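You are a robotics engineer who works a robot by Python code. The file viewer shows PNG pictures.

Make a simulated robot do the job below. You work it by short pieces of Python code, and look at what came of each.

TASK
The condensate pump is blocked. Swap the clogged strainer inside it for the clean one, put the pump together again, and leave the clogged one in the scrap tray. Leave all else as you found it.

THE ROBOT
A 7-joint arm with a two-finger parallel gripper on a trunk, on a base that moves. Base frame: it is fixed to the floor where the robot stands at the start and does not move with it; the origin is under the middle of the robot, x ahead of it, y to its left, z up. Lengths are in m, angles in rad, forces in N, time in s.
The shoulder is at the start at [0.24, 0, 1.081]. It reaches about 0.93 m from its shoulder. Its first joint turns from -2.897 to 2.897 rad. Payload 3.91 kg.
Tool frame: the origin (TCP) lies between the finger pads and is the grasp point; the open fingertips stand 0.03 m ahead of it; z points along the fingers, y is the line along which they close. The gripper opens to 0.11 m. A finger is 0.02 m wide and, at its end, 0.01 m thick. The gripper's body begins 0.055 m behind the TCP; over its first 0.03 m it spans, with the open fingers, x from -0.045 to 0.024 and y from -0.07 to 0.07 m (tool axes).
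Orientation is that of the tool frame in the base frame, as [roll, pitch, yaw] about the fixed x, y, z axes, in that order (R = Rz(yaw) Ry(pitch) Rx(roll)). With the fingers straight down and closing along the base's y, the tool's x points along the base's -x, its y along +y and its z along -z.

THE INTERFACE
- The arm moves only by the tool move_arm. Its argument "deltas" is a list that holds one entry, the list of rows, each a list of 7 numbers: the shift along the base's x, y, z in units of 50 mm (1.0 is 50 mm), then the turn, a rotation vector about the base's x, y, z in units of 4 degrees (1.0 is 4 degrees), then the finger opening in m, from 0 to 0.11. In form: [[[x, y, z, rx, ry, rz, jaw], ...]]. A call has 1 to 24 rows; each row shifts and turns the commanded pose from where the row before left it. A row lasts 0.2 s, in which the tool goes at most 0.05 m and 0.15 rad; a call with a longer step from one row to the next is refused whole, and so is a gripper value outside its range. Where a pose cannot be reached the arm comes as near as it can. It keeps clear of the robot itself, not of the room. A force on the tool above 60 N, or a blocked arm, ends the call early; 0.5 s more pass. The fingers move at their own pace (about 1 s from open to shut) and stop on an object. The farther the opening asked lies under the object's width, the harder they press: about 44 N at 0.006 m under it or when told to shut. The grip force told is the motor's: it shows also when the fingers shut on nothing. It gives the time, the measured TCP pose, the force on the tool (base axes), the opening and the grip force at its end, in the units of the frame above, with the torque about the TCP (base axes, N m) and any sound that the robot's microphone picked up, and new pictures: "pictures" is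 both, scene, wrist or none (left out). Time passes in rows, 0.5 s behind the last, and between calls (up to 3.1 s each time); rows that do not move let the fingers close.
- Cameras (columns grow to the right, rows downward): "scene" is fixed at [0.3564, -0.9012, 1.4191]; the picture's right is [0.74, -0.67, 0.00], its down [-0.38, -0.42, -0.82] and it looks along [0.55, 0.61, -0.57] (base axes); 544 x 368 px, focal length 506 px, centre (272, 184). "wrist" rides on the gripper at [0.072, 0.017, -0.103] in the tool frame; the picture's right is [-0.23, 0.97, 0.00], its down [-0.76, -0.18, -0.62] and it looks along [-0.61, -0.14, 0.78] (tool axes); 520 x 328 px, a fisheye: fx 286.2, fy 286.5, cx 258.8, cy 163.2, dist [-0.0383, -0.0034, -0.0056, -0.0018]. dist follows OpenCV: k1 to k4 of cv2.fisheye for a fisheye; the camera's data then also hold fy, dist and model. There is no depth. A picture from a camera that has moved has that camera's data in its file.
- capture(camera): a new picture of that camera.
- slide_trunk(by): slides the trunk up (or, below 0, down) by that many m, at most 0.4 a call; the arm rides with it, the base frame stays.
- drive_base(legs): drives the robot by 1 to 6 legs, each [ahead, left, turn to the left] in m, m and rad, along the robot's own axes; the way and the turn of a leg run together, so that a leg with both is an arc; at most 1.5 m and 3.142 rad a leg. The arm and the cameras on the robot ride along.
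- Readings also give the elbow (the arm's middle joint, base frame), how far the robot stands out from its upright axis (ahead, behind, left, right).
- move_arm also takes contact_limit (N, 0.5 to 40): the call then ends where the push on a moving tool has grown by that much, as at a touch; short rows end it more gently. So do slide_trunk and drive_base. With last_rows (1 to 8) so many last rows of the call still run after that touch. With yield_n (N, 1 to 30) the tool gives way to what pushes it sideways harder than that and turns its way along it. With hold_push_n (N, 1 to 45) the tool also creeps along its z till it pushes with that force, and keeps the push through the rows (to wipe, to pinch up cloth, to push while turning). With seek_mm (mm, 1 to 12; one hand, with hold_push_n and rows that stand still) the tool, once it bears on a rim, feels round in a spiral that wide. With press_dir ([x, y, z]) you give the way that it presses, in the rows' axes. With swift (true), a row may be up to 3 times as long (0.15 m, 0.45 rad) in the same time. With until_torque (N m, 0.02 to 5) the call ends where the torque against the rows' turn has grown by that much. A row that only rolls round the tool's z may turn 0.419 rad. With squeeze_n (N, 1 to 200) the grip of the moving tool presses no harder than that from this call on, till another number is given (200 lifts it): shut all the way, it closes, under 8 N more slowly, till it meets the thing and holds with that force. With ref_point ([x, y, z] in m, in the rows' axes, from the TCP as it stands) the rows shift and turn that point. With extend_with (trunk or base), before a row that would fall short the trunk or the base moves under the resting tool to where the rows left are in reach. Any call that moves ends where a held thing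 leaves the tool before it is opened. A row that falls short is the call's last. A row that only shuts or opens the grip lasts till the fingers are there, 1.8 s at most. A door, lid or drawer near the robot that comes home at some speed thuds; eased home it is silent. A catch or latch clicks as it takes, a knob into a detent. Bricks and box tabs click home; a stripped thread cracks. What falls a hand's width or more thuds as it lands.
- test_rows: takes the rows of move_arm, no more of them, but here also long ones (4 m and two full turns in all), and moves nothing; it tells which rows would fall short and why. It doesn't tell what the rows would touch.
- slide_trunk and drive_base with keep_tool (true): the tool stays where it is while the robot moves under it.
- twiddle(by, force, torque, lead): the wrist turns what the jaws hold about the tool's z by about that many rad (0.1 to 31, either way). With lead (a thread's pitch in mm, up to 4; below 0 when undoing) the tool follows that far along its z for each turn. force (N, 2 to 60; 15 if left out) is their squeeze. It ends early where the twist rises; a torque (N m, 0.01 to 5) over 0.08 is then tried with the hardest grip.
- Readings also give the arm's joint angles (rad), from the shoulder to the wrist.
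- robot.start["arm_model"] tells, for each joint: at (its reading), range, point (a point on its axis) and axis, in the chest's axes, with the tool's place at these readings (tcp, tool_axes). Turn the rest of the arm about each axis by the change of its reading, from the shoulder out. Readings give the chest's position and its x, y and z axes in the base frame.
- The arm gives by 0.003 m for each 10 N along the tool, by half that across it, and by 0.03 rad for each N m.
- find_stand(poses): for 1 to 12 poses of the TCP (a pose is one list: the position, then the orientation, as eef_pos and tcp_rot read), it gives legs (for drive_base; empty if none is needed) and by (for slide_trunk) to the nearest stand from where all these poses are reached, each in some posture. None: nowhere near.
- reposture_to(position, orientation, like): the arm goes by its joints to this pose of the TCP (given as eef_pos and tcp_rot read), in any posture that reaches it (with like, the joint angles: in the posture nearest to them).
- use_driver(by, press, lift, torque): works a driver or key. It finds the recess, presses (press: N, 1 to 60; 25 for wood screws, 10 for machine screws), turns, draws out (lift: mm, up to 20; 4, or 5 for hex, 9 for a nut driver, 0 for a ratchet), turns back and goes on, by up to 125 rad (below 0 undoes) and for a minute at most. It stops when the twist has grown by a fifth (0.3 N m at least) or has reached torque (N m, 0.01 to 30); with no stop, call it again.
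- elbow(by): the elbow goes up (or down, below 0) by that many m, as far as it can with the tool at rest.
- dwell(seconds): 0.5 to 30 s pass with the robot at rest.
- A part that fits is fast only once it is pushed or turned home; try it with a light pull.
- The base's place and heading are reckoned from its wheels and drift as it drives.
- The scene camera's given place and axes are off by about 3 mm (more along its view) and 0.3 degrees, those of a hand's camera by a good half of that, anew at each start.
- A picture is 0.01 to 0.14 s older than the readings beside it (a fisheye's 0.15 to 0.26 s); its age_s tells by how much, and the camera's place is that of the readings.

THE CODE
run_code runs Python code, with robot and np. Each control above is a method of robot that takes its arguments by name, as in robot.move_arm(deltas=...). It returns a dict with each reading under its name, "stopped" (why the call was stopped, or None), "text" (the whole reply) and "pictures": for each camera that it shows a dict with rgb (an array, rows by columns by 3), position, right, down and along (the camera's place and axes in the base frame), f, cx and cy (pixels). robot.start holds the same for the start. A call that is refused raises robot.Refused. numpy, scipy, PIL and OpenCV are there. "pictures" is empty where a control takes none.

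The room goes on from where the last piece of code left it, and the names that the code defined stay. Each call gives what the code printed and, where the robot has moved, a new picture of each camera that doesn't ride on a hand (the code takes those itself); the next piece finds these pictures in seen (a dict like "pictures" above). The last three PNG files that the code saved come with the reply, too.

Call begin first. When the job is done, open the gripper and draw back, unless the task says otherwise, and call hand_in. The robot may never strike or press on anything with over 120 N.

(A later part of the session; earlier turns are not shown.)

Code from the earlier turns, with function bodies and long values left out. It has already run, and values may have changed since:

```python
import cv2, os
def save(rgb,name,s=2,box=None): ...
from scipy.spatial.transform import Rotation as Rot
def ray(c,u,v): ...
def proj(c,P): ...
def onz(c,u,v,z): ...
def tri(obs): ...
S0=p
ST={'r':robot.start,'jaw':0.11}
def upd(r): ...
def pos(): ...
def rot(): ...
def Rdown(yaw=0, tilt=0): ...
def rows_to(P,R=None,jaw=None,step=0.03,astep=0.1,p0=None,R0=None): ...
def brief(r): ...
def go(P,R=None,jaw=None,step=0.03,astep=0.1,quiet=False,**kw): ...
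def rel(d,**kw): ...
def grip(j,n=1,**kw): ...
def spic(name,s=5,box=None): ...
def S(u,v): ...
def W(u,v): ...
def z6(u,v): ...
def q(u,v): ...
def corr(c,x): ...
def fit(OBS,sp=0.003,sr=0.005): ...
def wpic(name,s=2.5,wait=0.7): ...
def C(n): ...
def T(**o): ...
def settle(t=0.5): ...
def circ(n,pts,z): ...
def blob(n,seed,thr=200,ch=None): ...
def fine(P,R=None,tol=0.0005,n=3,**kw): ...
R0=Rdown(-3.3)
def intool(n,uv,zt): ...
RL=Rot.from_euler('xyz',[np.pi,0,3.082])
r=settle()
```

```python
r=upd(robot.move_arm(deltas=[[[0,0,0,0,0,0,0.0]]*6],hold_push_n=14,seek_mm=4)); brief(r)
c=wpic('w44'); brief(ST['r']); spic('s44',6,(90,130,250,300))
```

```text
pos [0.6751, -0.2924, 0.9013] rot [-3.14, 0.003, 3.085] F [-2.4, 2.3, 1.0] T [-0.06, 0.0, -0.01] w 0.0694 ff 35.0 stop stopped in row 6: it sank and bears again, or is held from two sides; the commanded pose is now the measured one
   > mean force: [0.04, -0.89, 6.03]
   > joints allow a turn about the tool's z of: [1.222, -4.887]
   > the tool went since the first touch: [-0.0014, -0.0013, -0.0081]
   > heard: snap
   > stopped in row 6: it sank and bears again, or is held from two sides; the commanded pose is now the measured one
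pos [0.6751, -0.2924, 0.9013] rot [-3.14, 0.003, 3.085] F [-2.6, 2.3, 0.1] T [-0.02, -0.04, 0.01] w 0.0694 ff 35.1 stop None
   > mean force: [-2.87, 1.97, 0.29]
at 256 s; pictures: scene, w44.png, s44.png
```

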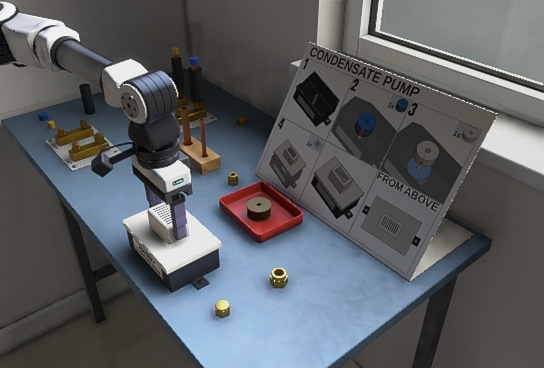

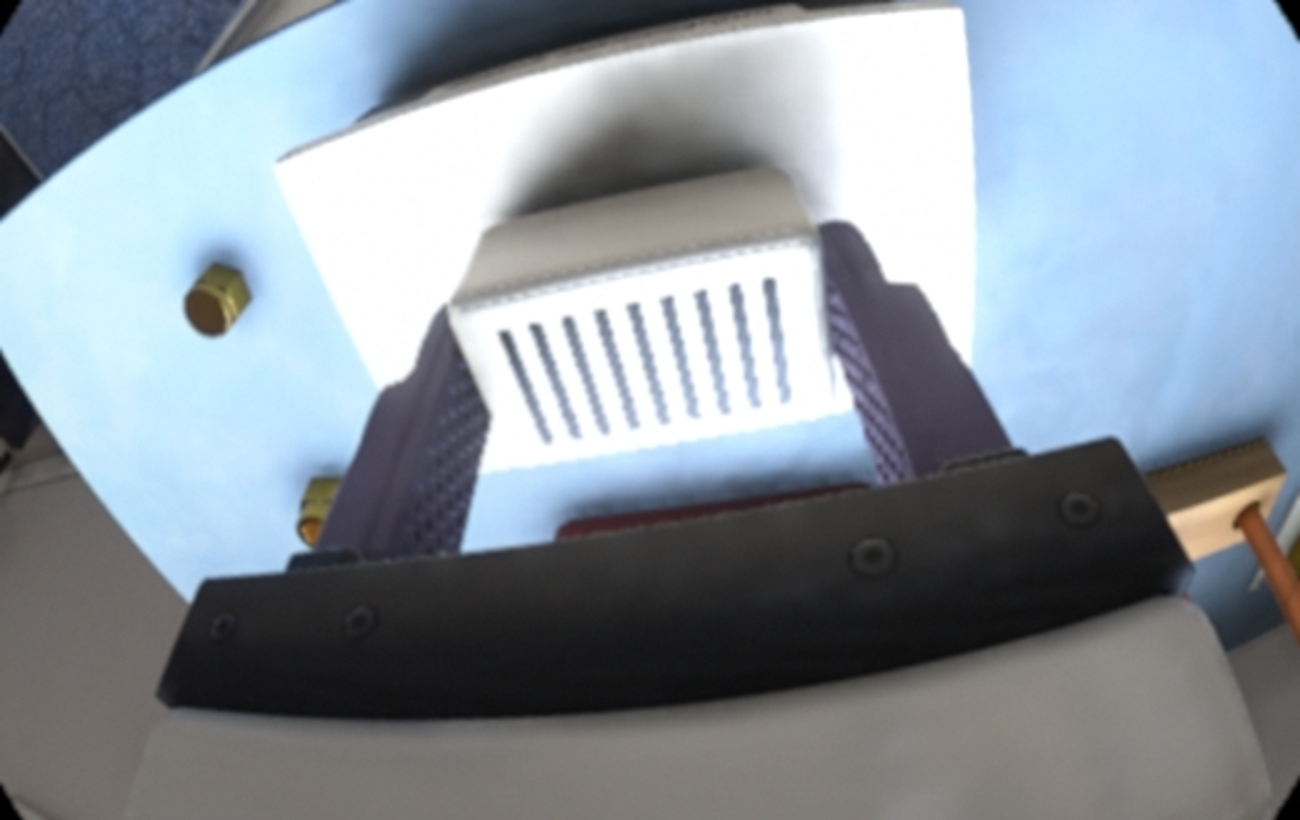

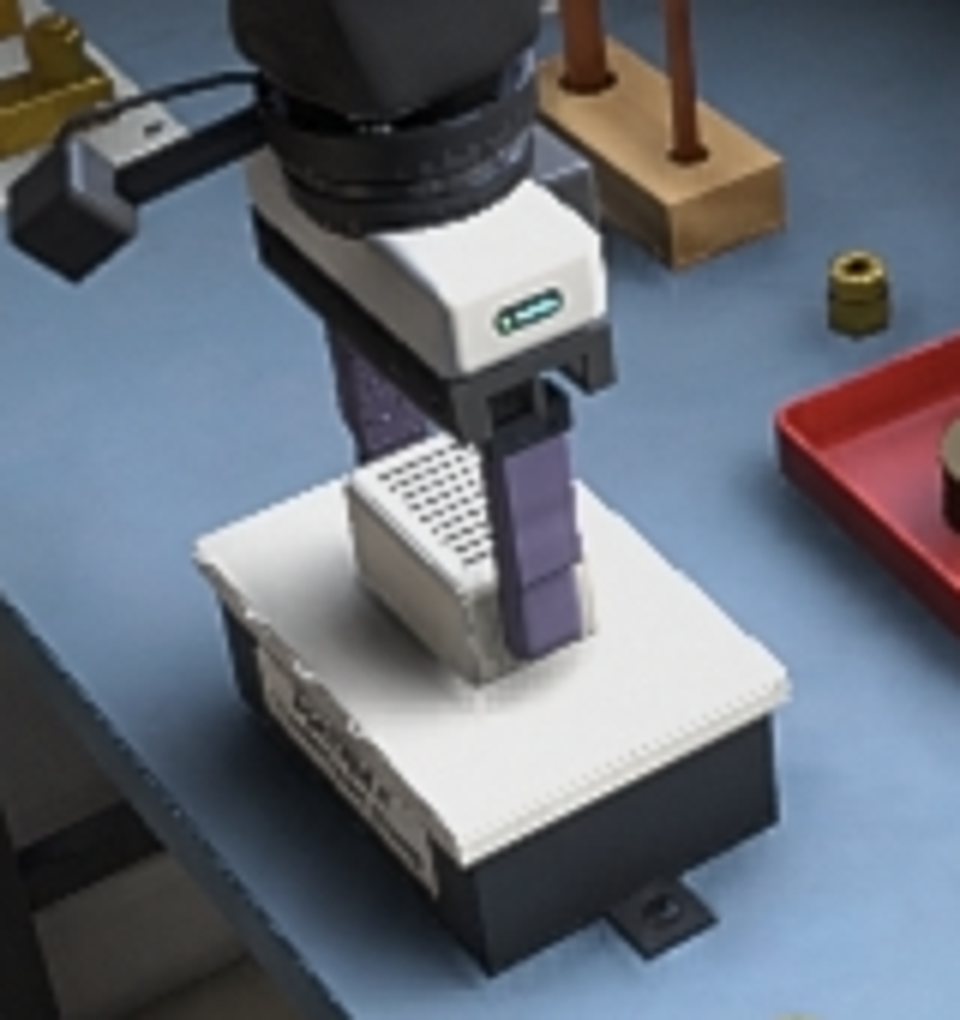

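```python
r=grip(0.1); r=settle(); brief(r)
c=wpic('w45',wait=0)
r=rel([0,0,0.08],step=0.012)
r=go([0.50,-0.33,1.06],Rdown(0),jaw=0.11)
r=go([0.40,-0.39,1.06],Rdown(0)); r=settle(1.0); brief(r)
c=spic('s46',3)
a=np.hstack([S0['rgb'][190:300,115:235],c['rgb'][190:300,115:235]]); save(a,'cmp.png',6)
d=np.abs(cv2.GaussianBlur(S0['rgb'].astype(np.float32),(3,3),0)-cv2.GaussianBlur(c['rgb'].astype(np.float32),(3,3),0)).max(2)
save(np.clip(d*4,0,255),'diff.png',2)
```

```text
pos [0.6752, -0.2923, 0.9014] rot [-3.14, 0.003, 3.085] F [-0.2, 0.1, -0.4] T [0.0, 0.01, 0.02] w 0.0994 ff 0.0 stop None
   > mean force: [-0.3, 0.22, -0.72]
   > joints allow a turn about the tool's z of: [1.222, -4.887]
pos [0.6751, -0.2923, 0.9013] rot [-3.14, 0.003, 3.085] F [-0.3, -0.9, 0.4] T [0.01, 0.02, 0.03] w 0.0994 ff 0.1 stop None
   > mean force: [-0.29, -0.07, 0.14]
pos [0.6751, -0.2939, 0.9805] rot [-3.14, 0.003, 3.085] F [-0.3, -0.5, -0.6] T [-0.02, -0.01, -0.02] w 0.0994 ff 0.1 stop None
   > joints allow a turn about the tool's z of: [1.222, -4.887]
pos [0.5, -0.3294, 1.0606] rot [-3.139, -0.005, -3.14] F [-0.2, 0.4, -1.0] T [-0.01, 0.01, -0.03] w 0.1094 ff 0.0 stop None
   > joints allow a turn about the tool's z of: [1.745, -4.363]
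pos [0.4016, -0.3906, 1.06] rot [3.138, 0.001, -3.138] F [0.1, -0.6, 0.0] T [0.01, 0.04, -0.02] w 0.1094 ff 0.1 stop None
   > joints allow a turn about the tool's z of: [2.094, -4.014]
pos [0.4016, -0.3904, 1.0601] rot [3.139, -0.001, -3.14] F [0.4, 0.7, -0.6] T [0.0, 0.0, 0.02] w 0.1094 ff 0.0 stop None
   > mean force: [0.08, 0.13, -0.08]
at 264 s; pictures: scene, s46.png, cmp.png, diff.png
```

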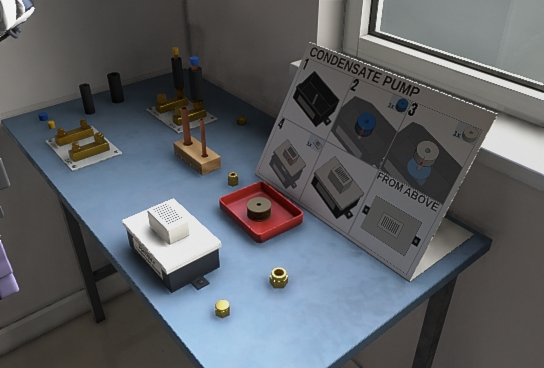

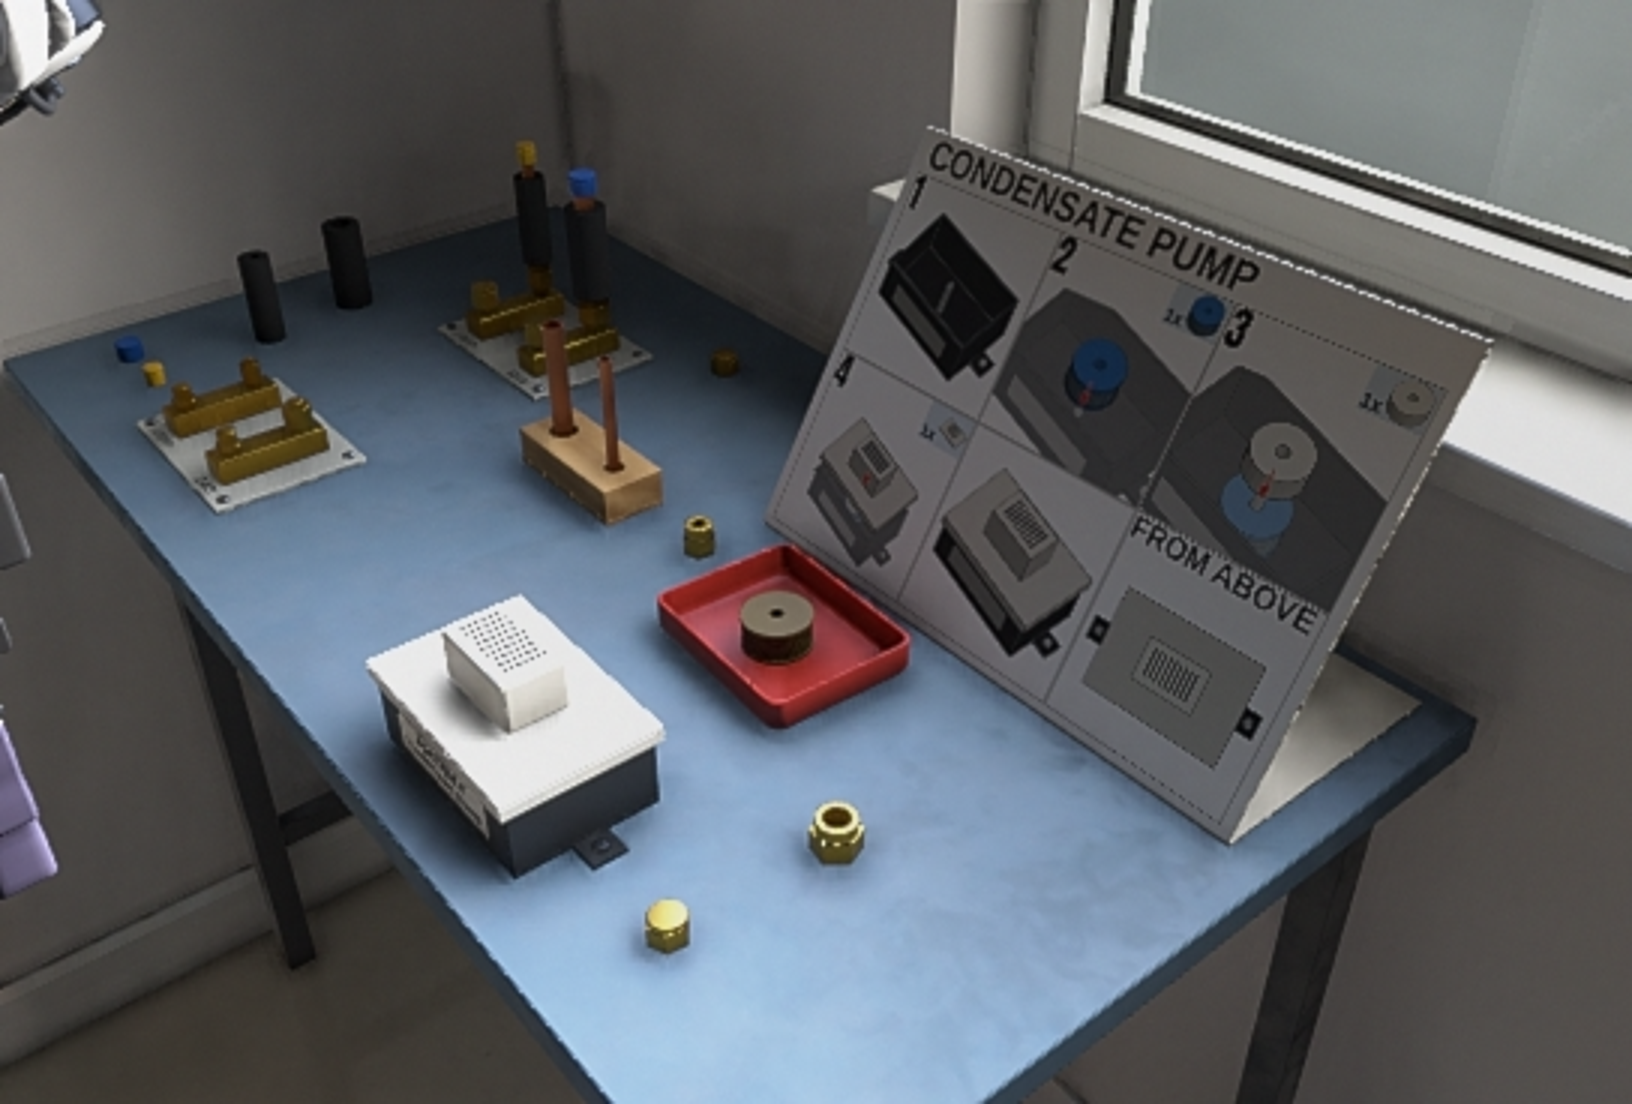

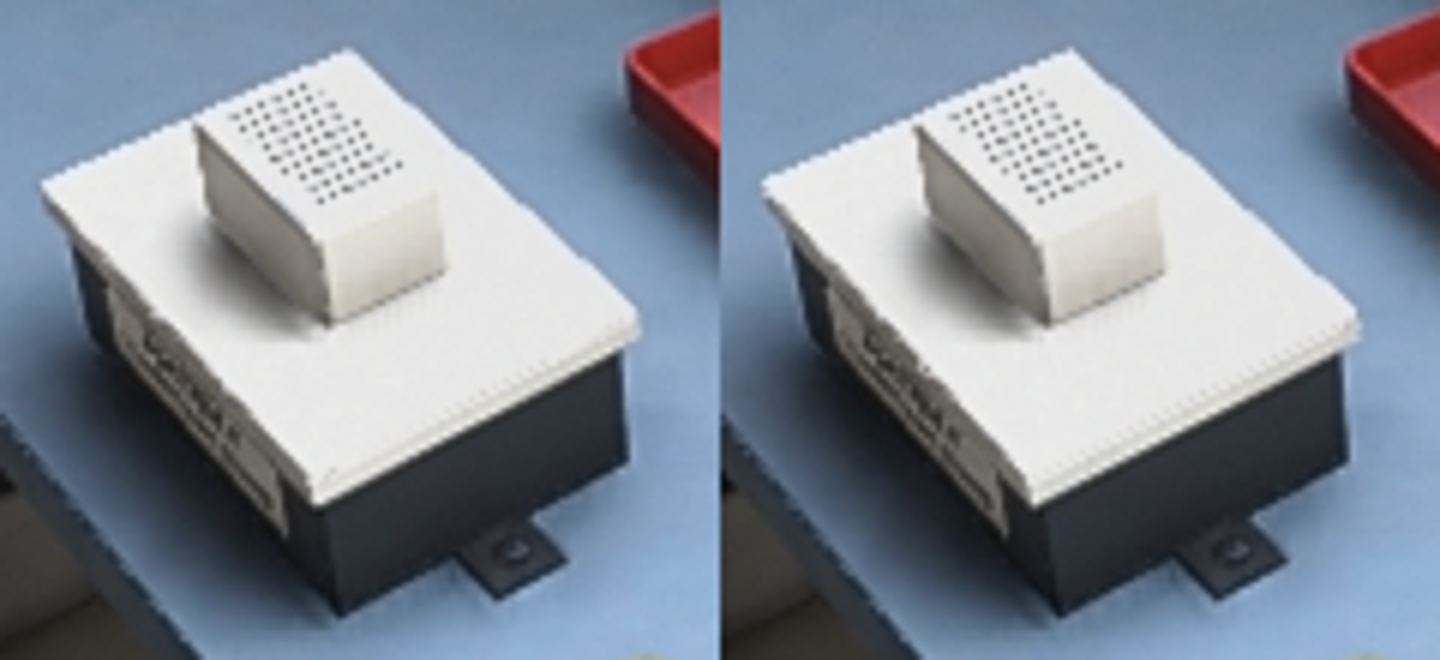

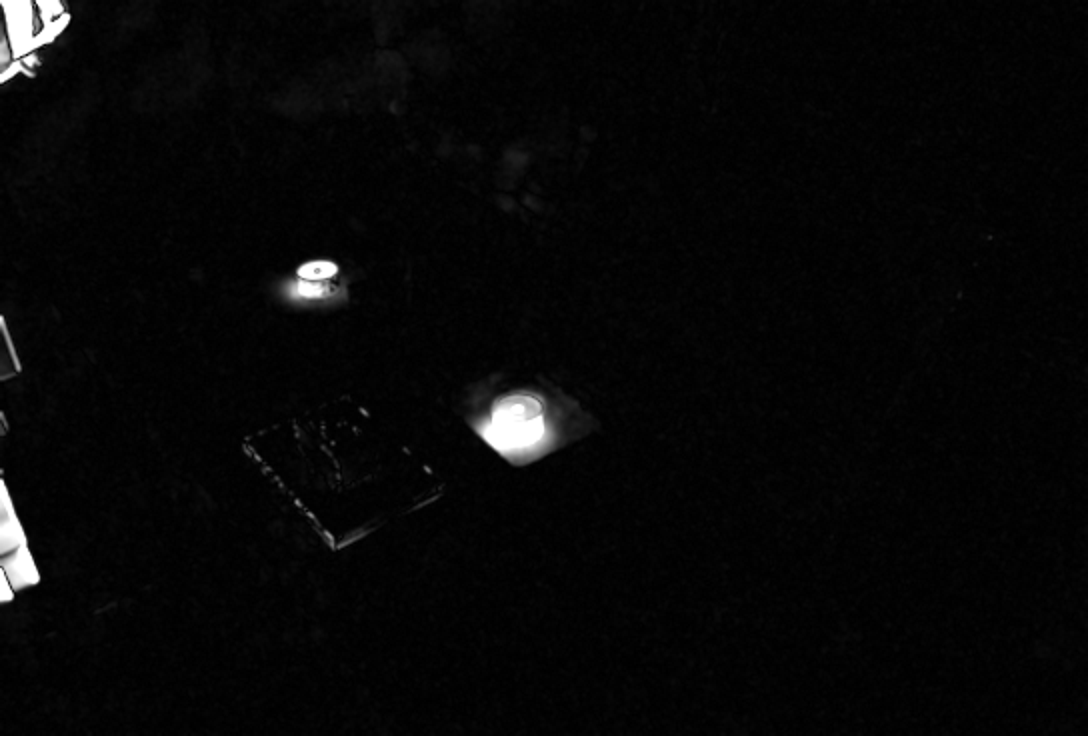

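Request:
hand_in()

```text
Handed in.
```

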